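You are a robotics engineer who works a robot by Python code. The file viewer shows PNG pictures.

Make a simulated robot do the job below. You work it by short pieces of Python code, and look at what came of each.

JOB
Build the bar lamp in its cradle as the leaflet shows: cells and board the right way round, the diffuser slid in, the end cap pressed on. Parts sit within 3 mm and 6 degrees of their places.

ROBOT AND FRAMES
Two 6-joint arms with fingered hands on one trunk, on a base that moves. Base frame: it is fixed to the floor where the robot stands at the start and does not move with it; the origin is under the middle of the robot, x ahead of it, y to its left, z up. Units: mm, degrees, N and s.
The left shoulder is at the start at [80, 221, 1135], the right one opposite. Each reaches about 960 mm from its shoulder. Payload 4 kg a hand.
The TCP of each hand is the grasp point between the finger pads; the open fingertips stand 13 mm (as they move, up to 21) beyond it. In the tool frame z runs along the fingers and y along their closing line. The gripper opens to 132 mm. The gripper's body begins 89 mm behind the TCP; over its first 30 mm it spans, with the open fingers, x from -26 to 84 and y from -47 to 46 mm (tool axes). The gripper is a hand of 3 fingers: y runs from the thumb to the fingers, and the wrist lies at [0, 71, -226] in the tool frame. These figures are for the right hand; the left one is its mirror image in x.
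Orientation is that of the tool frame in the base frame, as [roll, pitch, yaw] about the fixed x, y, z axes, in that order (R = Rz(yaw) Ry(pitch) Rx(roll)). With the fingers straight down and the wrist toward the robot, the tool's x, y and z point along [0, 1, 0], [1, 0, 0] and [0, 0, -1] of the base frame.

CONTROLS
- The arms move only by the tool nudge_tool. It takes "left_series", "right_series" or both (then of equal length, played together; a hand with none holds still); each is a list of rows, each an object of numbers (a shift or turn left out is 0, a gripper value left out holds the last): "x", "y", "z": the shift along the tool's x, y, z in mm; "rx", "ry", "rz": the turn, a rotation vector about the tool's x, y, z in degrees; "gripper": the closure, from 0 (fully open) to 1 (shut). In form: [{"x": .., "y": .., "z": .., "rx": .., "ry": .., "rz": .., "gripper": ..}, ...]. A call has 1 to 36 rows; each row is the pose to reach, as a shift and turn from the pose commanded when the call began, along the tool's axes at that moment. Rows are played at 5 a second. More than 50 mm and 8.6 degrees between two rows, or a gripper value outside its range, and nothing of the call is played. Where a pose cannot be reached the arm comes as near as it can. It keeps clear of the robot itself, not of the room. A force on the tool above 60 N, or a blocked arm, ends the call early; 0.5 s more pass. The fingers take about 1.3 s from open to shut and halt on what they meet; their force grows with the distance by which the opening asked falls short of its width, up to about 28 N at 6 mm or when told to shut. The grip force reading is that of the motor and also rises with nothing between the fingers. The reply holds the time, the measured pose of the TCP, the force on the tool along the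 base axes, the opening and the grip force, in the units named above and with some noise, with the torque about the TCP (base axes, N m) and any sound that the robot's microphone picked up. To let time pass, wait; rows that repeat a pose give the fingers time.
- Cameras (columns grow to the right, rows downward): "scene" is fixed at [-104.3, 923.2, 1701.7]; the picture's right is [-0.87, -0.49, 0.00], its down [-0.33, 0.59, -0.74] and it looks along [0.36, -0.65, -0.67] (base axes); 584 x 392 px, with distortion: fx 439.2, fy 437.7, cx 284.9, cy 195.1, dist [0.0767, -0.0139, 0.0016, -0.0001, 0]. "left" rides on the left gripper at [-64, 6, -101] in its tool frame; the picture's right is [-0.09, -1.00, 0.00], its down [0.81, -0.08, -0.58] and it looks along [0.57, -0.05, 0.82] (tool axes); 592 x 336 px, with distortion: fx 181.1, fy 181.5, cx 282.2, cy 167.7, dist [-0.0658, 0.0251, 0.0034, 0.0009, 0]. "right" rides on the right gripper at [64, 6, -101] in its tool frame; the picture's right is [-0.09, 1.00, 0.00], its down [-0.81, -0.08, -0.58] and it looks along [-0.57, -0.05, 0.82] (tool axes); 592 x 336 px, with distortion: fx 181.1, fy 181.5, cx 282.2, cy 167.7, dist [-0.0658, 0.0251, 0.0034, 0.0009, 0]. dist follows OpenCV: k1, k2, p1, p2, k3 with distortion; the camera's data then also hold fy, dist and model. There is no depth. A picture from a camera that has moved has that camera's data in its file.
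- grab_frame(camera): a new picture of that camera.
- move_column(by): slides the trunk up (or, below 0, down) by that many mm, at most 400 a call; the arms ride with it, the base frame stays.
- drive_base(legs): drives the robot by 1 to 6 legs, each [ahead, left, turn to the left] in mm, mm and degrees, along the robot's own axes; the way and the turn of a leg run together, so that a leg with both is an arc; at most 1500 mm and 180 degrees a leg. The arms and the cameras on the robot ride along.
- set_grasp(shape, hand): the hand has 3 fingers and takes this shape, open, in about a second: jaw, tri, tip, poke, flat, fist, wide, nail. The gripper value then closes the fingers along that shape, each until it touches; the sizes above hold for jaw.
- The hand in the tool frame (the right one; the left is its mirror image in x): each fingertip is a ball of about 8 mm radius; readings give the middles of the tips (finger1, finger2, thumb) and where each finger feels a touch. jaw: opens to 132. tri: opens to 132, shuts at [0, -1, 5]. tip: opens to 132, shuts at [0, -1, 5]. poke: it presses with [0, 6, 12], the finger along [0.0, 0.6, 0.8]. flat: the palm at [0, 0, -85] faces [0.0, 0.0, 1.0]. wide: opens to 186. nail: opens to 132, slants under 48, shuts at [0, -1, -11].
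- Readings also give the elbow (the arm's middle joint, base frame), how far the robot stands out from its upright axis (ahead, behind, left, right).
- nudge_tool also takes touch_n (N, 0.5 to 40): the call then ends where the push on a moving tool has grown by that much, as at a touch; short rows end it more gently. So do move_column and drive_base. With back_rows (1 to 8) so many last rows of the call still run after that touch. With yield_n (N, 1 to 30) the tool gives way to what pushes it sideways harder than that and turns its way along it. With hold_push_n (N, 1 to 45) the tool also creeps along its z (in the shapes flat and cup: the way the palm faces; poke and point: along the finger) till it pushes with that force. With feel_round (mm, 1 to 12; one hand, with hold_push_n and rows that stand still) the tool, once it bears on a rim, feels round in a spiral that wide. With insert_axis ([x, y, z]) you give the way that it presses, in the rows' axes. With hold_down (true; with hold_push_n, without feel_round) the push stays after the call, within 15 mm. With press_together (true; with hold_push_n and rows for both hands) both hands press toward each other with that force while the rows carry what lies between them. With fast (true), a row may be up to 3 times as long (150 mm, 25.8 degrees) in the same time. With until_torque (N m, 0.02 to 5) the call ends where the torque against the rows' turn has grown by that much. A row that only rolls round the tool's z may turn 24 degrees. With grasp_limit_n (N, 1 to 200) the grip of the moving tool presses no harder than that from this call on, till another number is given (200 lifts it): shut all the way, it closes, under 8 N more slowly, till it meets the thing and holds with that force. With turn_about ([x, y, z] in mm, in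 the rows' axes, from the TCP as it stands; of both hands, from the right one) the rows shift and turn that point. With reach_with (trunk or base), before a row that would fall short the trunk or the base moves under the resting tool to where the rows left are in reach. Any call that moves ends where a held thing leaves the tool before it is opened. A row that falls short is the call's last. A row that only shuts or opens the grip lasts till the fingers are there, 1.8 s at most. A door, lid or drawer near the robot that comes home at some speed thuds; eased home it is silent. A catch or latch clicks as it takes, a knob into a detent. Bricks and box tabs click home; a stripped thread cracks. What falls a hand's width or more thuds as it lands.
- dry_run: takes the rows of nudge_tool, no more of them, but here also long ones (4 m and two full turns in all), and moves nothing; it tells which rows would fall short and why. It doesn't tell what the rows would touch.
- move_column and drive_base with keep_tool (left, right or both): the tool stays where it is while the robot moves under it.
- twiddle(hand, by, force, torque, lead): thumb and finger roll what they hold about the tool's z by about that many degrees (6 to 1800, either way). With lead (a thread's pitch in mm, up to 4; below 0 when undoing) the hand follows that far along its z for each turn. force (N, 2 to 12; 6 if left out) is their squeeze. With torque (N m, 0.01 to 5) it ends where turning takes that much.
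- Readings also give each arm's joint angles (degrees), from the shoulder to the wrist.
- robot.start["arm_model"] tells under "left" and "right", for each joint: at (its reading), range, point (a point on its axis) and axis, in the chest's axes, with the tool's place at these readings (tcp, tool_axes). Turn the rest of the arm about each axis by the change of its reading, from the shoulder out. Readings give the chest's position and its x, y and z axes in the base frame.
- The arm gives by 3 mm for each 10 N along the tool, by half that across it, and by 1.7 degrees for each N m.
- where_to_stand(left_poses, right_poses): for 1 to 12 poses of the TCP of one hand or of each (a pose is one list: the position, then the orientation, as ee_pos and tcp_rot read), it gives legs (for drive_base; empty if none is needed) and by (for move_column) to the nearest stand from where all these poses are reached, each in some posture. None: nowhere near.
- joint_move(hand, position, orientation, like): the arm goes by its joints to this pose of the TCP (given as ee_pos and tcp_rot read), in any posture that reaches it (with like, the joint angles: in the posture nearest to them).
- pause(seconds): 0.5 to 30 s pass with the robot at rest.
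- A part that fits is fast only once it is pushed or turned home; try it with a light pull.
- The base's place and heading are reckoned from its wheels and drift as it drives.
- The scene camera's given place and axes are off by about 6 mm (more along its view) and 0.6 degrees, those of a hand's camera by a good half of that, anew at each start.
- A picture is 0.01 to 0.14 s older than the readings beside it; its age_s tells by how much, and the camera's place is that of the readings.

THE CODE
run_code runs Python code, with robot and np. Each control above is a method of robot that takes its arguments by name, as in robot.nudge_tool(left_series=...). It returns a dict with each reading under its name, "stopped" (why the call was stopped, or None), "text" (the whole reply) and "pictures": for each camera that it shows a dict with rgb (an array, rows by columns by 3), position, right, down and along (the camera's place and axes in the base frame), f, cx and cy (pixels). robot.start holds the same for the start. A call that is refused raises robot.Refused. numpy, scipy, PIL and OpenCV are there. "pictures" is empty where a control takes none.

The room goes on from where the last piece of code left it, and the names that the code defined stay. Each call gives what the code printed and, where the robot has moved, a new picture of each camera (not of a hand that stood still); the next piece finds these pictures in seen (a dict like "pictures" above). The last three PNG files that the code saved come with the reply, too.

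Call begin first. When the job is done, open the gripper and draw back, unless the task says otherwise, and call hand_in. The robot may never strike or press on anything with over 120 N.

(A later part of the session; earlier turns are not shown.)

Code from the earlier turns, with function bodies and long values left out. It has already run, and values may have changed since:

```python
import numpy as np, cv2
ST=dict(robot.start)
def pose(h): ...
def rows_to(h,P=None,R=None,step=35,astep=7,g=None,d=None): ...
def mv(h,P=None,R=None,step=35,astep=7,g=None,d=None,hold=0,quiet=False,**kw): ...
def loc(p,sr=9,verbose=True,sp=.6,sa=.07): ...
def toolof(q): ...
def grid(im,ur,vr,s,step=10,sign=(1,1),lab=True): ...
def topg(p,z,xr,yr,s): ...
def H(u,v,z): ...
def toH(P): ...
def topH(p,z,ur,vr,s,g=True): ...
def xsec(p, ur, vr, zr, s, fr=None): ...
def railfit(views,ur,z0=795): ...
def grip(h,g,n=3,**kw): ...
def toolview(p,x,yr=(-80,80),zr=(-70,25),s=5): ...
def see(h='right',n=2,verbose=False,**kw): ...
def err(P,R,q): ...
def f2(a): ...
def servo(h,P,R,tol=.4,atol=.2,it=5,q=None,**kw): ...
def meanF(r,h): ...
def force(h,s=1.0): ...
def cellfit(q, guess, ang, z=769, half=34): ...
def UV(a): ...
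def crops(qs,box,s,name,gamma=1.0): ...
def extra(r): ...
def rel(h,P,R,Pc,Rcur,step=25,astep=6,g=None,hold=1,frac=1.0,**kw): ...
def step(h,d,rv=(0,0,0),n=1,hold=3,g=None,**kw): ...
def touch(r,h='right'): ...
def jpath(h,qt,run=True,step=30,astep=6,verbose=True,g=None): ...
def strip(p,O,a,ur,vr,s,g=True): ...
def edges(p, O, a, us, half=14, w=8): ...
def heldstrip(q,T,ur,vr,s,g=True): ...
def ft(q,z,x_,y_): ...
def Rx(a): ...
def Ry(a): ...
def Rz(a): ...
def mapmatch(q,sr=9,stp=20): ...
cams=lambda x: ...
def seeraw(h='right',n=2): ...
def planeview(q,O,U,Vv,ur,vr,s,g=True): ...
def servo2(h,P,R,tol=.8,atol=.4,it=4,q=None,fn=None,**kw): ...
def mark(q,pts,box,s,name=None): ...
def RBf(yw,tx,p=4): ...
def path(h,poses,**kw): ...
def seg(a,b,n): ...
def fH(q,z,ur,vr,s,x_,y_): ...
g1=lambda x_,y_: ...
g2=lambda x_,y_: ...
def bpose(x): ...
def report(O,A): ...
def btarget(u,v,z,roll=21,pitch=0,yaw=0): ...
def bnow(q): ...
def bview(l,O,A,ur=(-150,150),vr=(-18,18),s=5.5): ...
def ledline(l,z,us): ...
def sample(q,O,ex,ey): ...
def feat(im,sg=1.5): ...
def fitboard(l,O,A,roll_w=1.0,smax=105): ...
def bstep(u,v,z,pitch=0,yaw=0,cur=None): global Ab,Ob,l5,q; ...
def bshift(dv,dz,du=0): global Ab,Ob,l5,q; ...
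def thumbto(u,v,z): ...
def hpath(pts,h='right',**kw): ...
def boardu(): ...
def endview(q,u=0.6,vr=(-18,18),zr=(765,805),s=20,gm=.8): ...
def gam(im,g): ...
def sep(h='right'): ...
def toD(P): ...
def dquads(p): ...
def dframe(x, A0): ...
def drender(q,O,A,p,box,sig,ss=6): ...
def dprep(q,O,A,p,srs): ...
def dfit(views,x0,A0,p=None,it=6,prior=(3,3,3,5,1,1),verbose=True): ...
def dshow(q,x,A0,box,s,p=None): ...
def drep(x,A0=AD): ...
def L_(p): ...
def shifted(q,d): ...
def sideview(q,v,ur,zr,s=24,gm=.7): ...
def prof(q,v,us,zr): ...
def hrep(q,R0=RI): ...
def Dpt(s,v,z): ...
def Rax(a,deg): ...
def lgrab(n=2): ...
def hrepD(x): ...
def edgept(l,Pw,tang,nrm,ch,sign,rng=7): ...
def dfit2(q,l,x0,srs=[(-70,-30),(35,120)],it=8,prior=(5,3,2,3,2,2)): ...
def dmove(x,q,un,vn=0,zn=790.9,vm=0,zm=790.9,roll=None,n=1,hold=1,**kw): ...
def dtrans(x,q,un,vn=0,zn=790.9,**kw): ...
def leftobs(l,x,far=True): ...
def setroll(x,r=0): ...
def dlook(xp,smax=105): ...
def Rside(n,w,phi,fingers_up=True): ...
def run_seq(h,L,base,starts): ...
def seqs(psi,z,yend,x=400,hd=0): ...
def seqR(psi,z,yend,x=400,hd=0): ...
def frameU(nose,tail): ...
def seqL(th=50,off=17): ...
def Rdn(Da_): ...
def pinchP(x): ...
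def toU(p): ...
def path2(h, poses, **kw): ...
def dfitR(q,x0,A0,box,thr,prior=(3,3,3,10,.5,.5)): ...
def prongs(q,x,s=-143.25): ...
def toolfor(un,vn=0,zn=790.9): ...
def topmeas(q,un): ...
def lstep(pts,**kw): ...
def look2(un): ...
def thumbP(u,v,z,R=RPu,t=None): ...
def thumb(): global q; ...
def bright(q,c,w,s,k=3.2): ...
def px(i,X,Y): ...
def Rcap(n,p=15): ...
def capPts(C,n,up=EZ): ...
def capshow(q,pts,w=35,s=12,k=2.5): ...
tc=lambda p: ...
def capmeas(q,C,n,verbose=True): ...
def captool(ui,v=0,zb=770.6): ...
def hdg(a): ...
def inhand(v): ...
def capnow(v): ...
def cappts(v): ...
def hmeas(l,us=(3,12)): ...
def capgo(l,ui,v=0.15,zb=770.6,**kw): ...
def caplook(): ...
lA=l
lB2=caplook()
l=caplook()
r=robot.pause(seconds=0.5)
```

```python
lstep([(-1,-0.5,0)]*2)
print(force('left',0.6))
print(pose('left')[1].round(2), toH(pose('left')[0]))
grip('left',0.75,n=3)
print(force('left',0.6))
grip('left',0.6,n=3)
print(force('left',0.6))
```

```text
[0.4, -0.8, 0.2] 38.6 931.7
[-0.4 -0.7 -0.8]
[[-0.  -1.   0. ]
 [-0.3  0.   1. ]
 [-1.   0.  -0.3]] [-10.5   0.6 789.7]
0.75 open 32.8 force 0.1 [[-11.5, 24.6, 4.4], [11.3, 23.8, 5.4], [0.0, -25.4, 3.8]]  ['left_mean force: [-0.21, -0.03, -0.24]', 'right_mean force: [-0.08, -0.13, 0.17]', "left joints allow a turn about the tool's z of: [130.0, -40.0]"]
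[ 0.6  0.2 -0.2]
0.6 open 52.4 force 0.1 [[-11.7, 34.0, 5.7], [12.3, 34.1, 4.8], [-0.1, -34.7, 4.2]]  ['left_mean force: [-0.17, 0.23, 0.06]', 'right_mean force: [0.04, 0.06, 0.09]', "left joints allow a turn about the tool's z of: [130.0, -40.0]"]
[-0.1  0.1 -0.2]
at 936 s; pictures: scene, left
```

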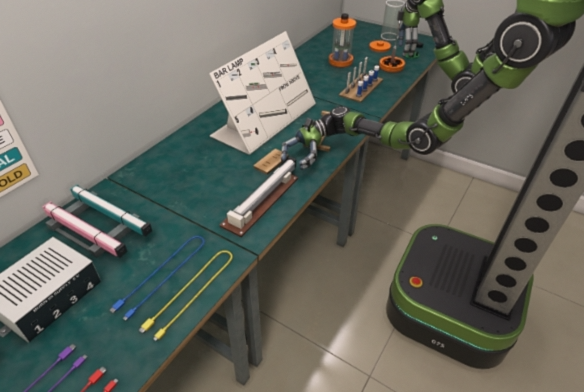

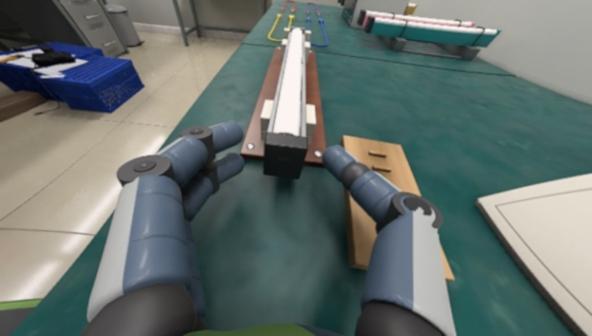

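```python
lstep([(-5,0,4),(-12,0,10),(-20,0,18),(-28,0,28),(-35,0,40),(-35,0,40)],touch_n=4)
q=see('left',3)
print(toH(pose('left')[0]))
import PIL.Image as I
im=I.fromarray(q['rgb'].astype(np.uint8)); im.crop((220,0,360,200)).resize((840,1200),I.LANCZOS).save('a.png')
```

```text
[0.4, 1.1, -0.4] 68.8 938.7
[-45.5  -0.4 829.5]
at 939 s; pictures: scene, left, a.png
```

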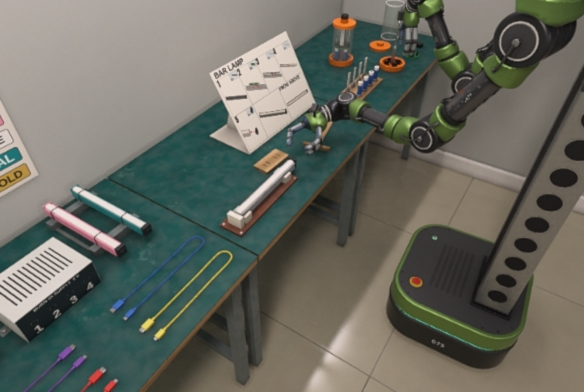

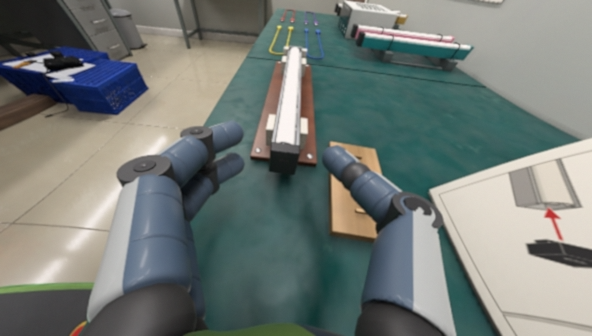

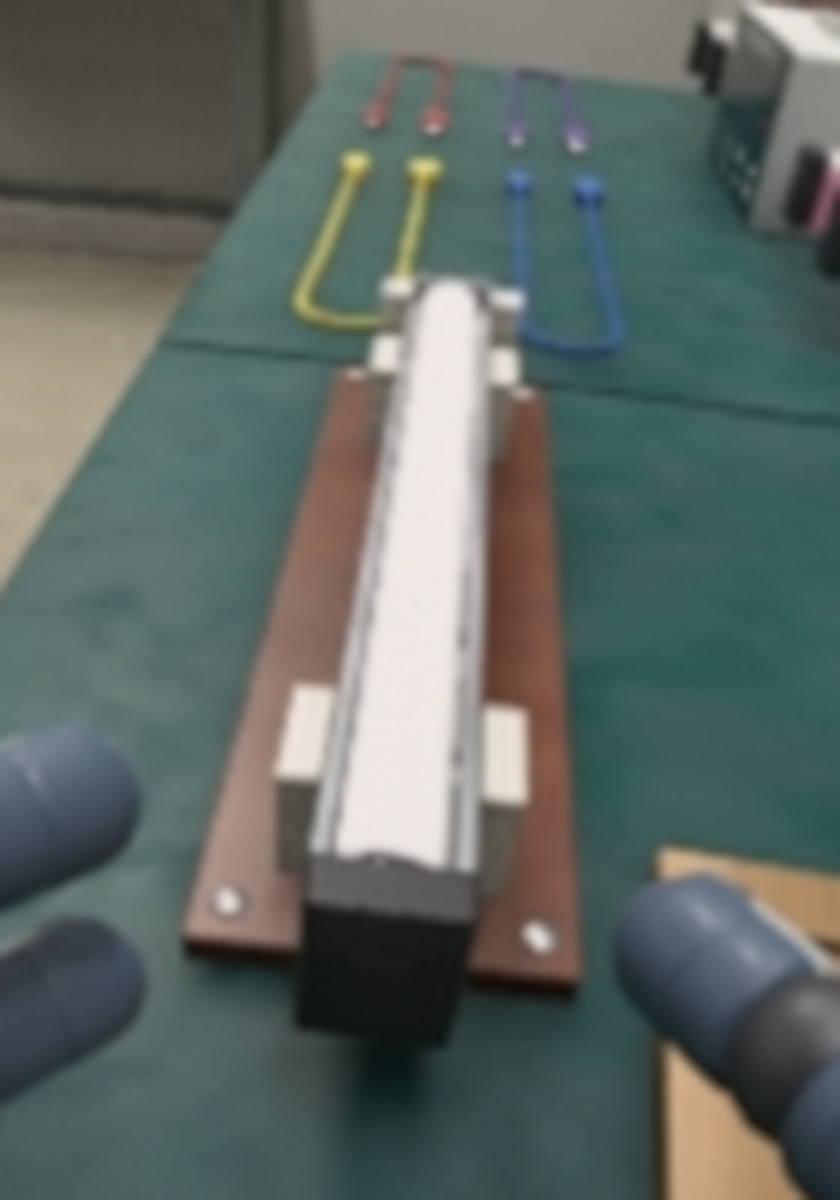

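```python
P,R=pose('left')
rows=rows_to('left',H(-30,0,880),R,25,7,None,None)
print(robot.dry_run(left_series=rows)['text'][:400])
rows=rows_to('left',H(80,0,860),R,25,7,None,None)
print(robot.dry_run(left_series=rows)['text'][:400])
rows=rows_to('left',H(330,0,860),R,25,7,None,None)
print(robot.dry_run(left_series=rows)['text'][:400])
```

```text
every row is in reach
left fingertips at the last pose, as now bent (base frame): [[407.0, -103.0, 891.0], [407.0, -110.0, 868.0], [476.0, -109.0, 880.0]]
every row is in reach
left fingertips at the last pose, as now bent (base frame): [[414.0, 7.0, 870.0], [414.0, 0.0, 848.0], [483.0, 1.0, 859.0]]
every row is in reach
left fingertips at the last pose, as now bent (base frame): [[429.0, 256.0, 870.0], [429.0, 249.0, 847.0], [498.0, 251.0, 858.0]]
at 939 s; pictures: scene
```

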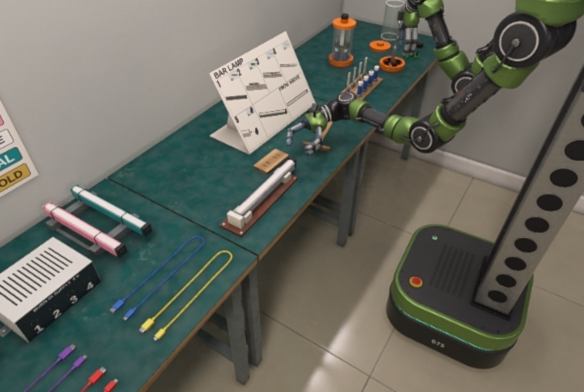

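```python
mv('left',H(-45,0,870),R,step=20,hold=1,quiet=True,touch_n=5)
grip('left',0.3,n=3)
mv('left',H(50,0,860),R,step=20,hold=2,quiet=True,touch_n=5)
q=see('left',3,verbose=True)
print(toH(pose('left')[0]), toH(q['position']), ST['left_joint angles'])
def sv(im,n):
    (im if isinstance(im,I.Image) else I.fromarray(np.asarray(im).astype(np.uint8))).save(n)
sv(topH(q,794.7,(-40,80),(-40,40),8),'a.png')
```

```text
0.3 open 91.7 force 0.1 [[-11.9, 54.3, 6.5], [11.9, 54.5, 5.4], [-0.5, -55.2, 4.0]]  ['left_mean force: [0.12, 0.18, -0.01]', 'right_mean force: [0.0, 0.31, 0.0]', "left joints allow a turn about the tool's z of: [110.0, -80.0]"]
loc n 41 med 0.19 dpos [0.38, -0.24, 0.14] drot [0.04, -0.02, -0.05]
[ 48.1  -1.6 858.8] [-31.6  -3.1 942.3] [-10.5, 15.9, 0.0, 76.0, 104.4, 60.6, 0.6]
at 947 s; pictures: scene, left, a.png
```

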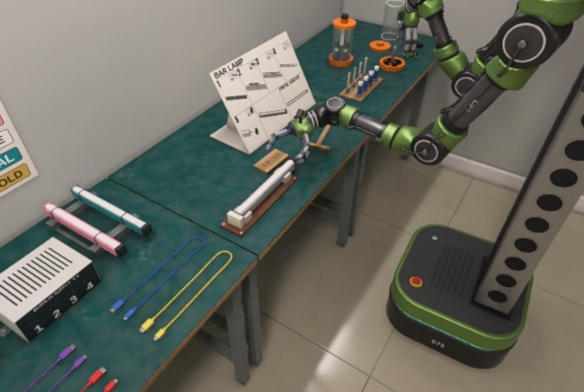

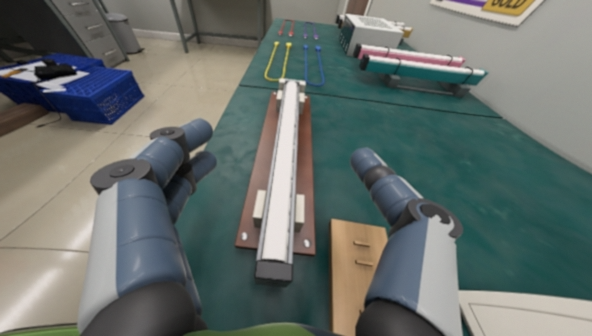

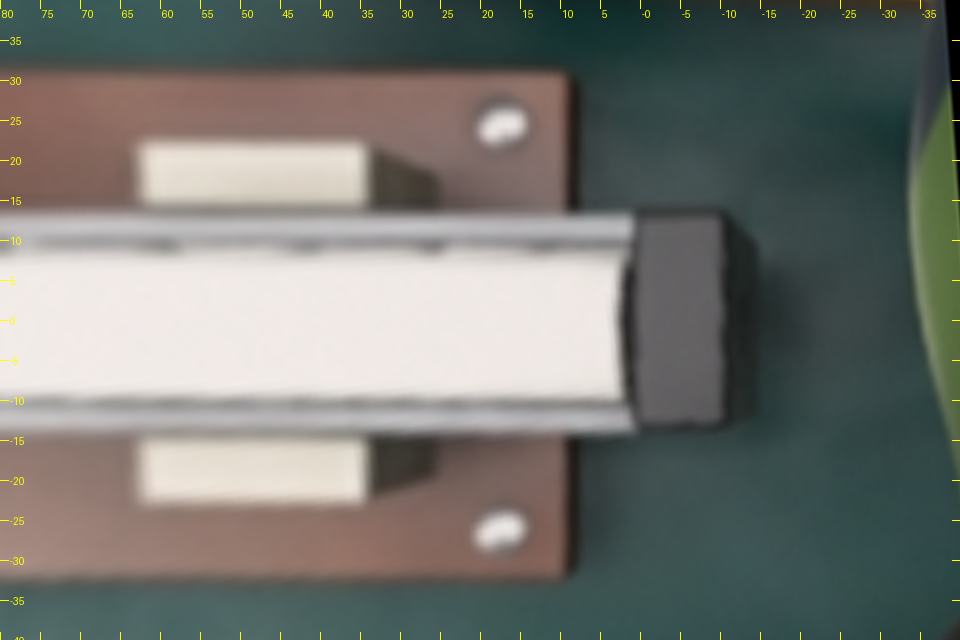

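```python
mv('left',H(320,0,862),R,step=30,hold=2,quiet=True,touch_n=5)
q=see('left',3,verbose=True)
print(toH(pose('left')[0]), toH(q['position']), ST['left_joint angles'])
sv(topH(q,794.7,(200,330),(-40,40),8),'a.png')
```

```text
loc n 30 med 0.15 dpos [-1.37, 0.77, 1.37] drot [0.02, -0.13, -0.18]
[320.9   1.8 862.5] [241.   -1.4 947.9] [20.4, 23.2, 0.0, 66.1, 112.1, 30.4, -9.6]
at 959 s; pictures: scene, left, a.png
```

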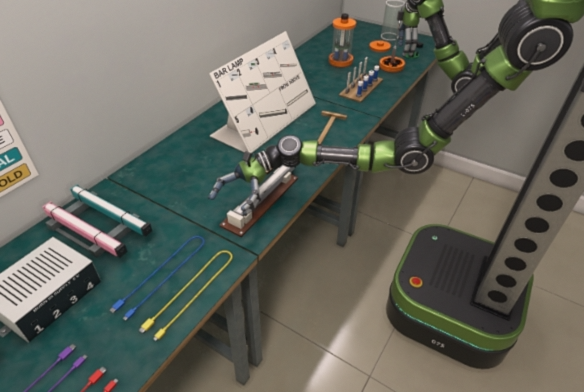

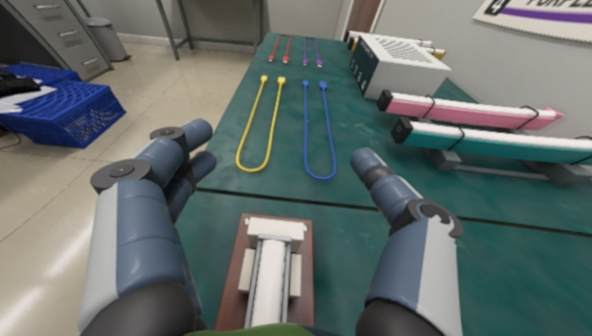

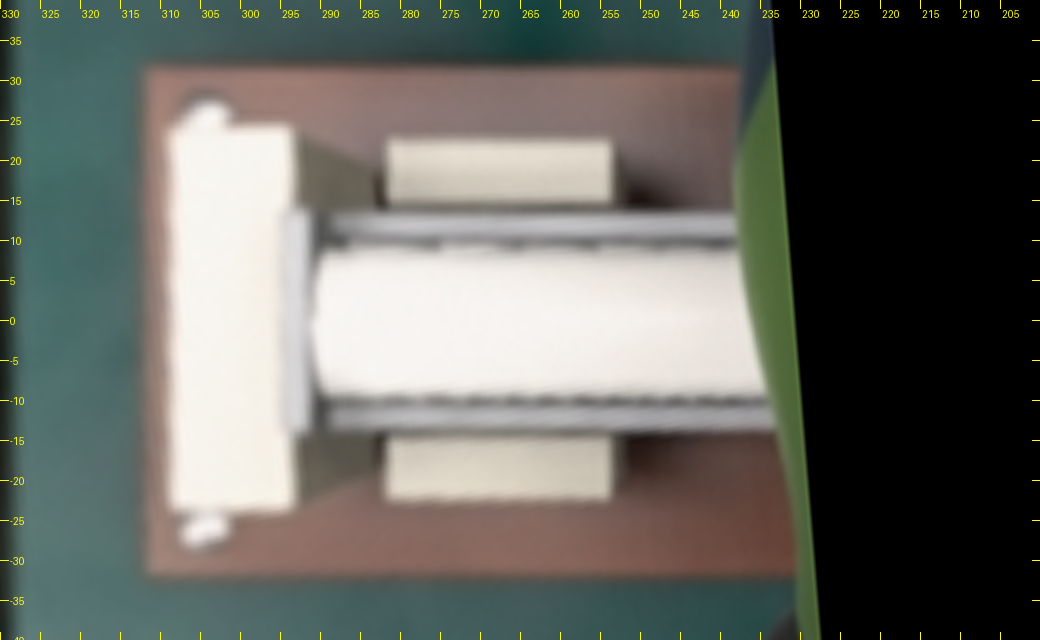

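```python
P,R=pose('left')
T1=P+np.array([0,0,80.]); T2=np.array([290,-20,1000.])
for T in (T1,T2):
    print(robot.dry_run(left_series=rows_to('left',T,R,30,7,None,None))['text'][:300])
mv('left',T1,R,step=25,hold=1,quiet=True)
rows=rows_to('left',T2,R,30,7,None,None)
t=robot.dry_run(left_series=rows)['text']; print(t[:200])
if 'every row' in t:
    mv('left',T2,R,step=30,hold=2)
grip('left',0.0,n=3); grip('right',0.0,n=3)
print(ST['left_joint angles'],ST['left_elbow'])
```

```text
every row is in reach
left fingertips at the last pose, as now bent (base frame): [[409.0, 247.0, 952.0], [409.0, 240.0, 929.0], [518.0, 241.0, 941.0]]
every row is in reach
left fingertips at the last pose, as now bent (base frame): [[235.0, -11.0, 1009.0], [235.0, -18.0, 986.0], [344.0, -17.0, 998.0]]
every row is in reach
left fingertips at the last pose, as now bent (base frame): [[237.0, -10.0, 1009.0], [237.0, -18.0, 987.0], [346.0, -16.0, 998.0]]
left pos [291.5, -21.4, 999.1] rot [178.9, 74.7, -91.3] F [0.1, -0.2, -0.6] T [-0.02, -0.01, -0.03] open 91.8 grip 0.0 q [-13.5, -3.2, 0.0, 123.7, 114.9, 73.4, -27.2] 
   > left_mean force: [-0.44, -0.2, -0.12]
   > right_mean force: [-0.32, -0.16, 0.04]
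   > left joints allow a turn about the tool's z of: [70.0, -120.0]
0.0 open 132.0 force 0.0 [[-12.0, 73.7, 5.8], [12.6, 73.6, 5.8], [-0.2, -74.4, 3.1]]  ['left_mean force: [-0.07, 0.29, 0.12]', 'right_mean force: [0.05, -0.11, 0.02]', "left joints allow a turn about the tool's z of: [70.0, -120.0]"]
0.0 open 131.1 force 0.1 [[11.6, 74.4, 4.8], [-12.1, 74.1, 4.9], [1.1, -75.1, 3.5]]  ['left_mean force: [0.11, 0.01, 0.12]', 'right_mean force: [0.1, -0.24, -0.04]', "right joints allow a turn about the tool's z of: [0.0, -30.0]"]
[-13.5, -3.2, 0.0, 123.6, 114.9, 73.4, -27.1] [-88.1, -164.1, 921.5]
at 967 s; pictures: scene, right, left
```

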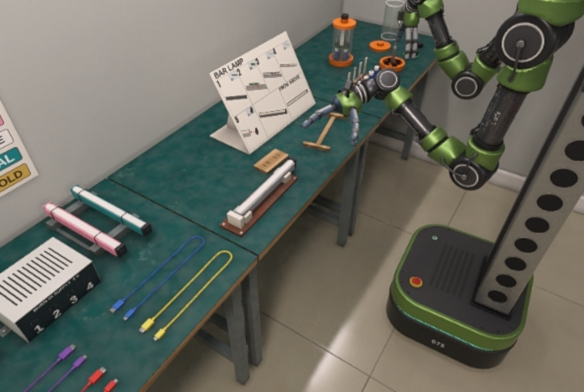

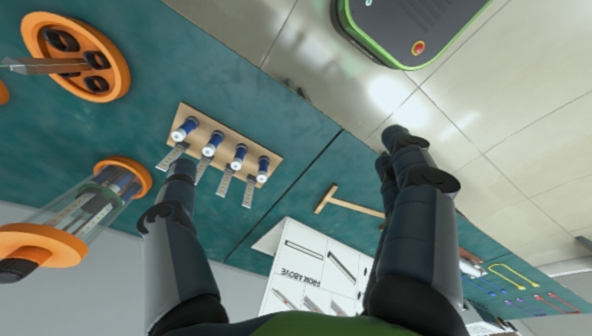

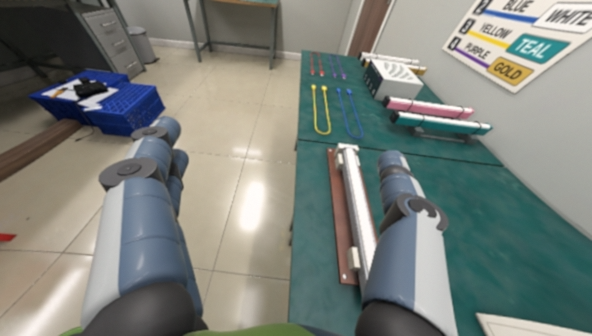

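```python
a=robot.start['pictures']['scene']['rgb']
b=np.mean([robot.grab_frame(camera='scene')['pictures']['scene']['rgb'].astype(float) for _ in range(3)],0)
A=I.fromarray(a.astype(np.uint8)).crop((0,0,460,392)).resize((920,784),I.LANCZOS)
B=I.fromarray(b.astype(np.uint8)).crop((0,0,460,392)).resize((920,784),I.LANCZOS)
W=I.new('RGB',(1840,784));W.paste(A,(0,0));W.paste(B,(920,0));W.save('a.png')
```

```text
at 967 s; pictures: a.png
```

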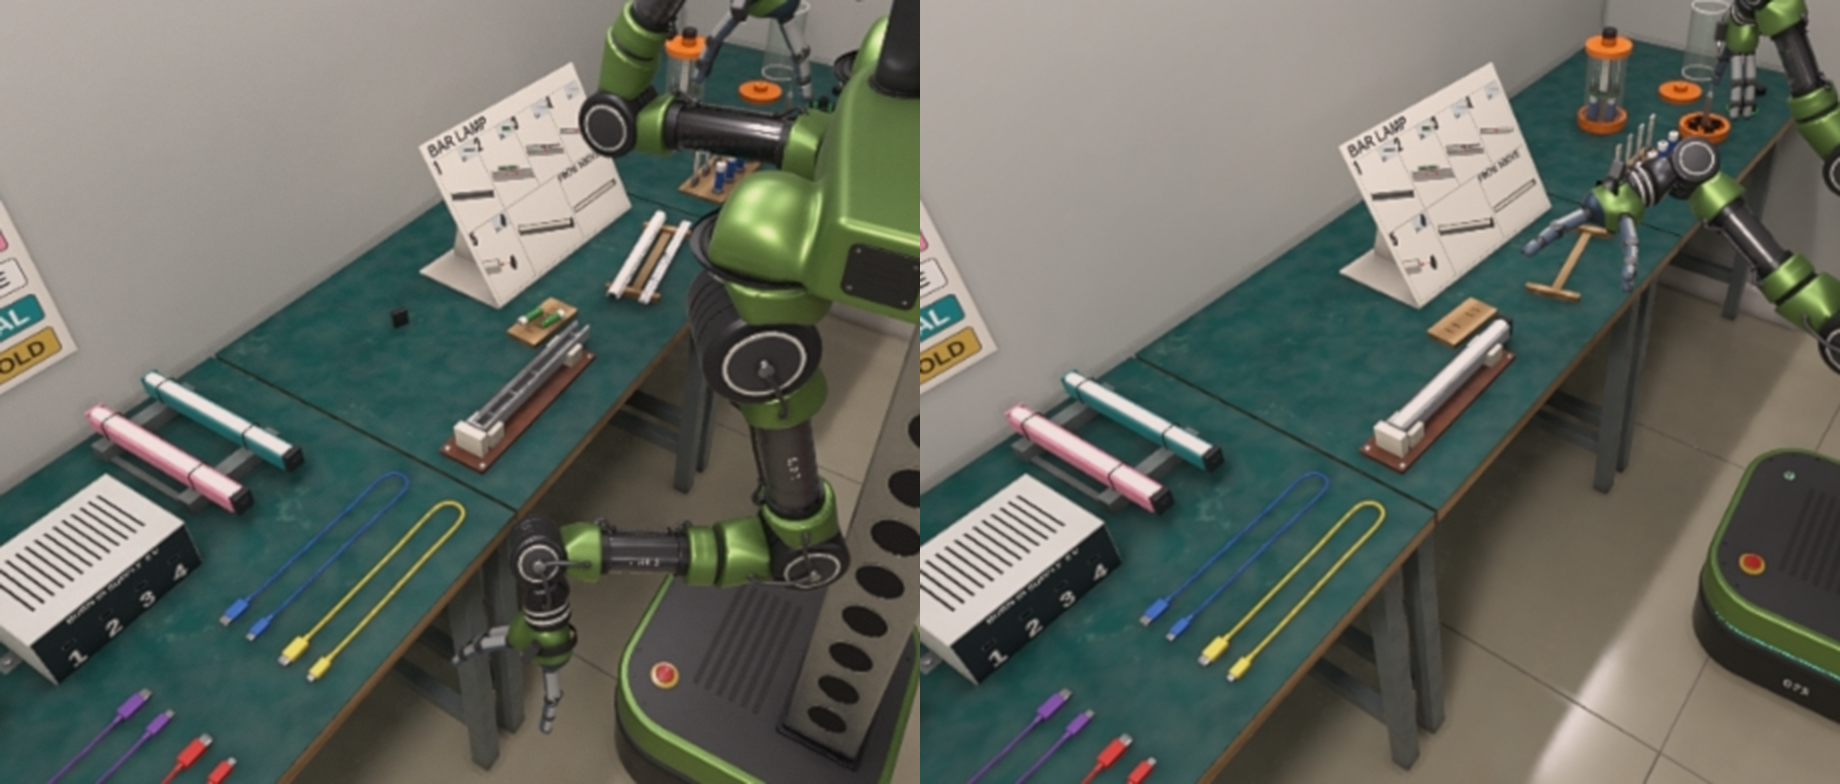

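Request:
hand_in()

```text
Handed in.
```

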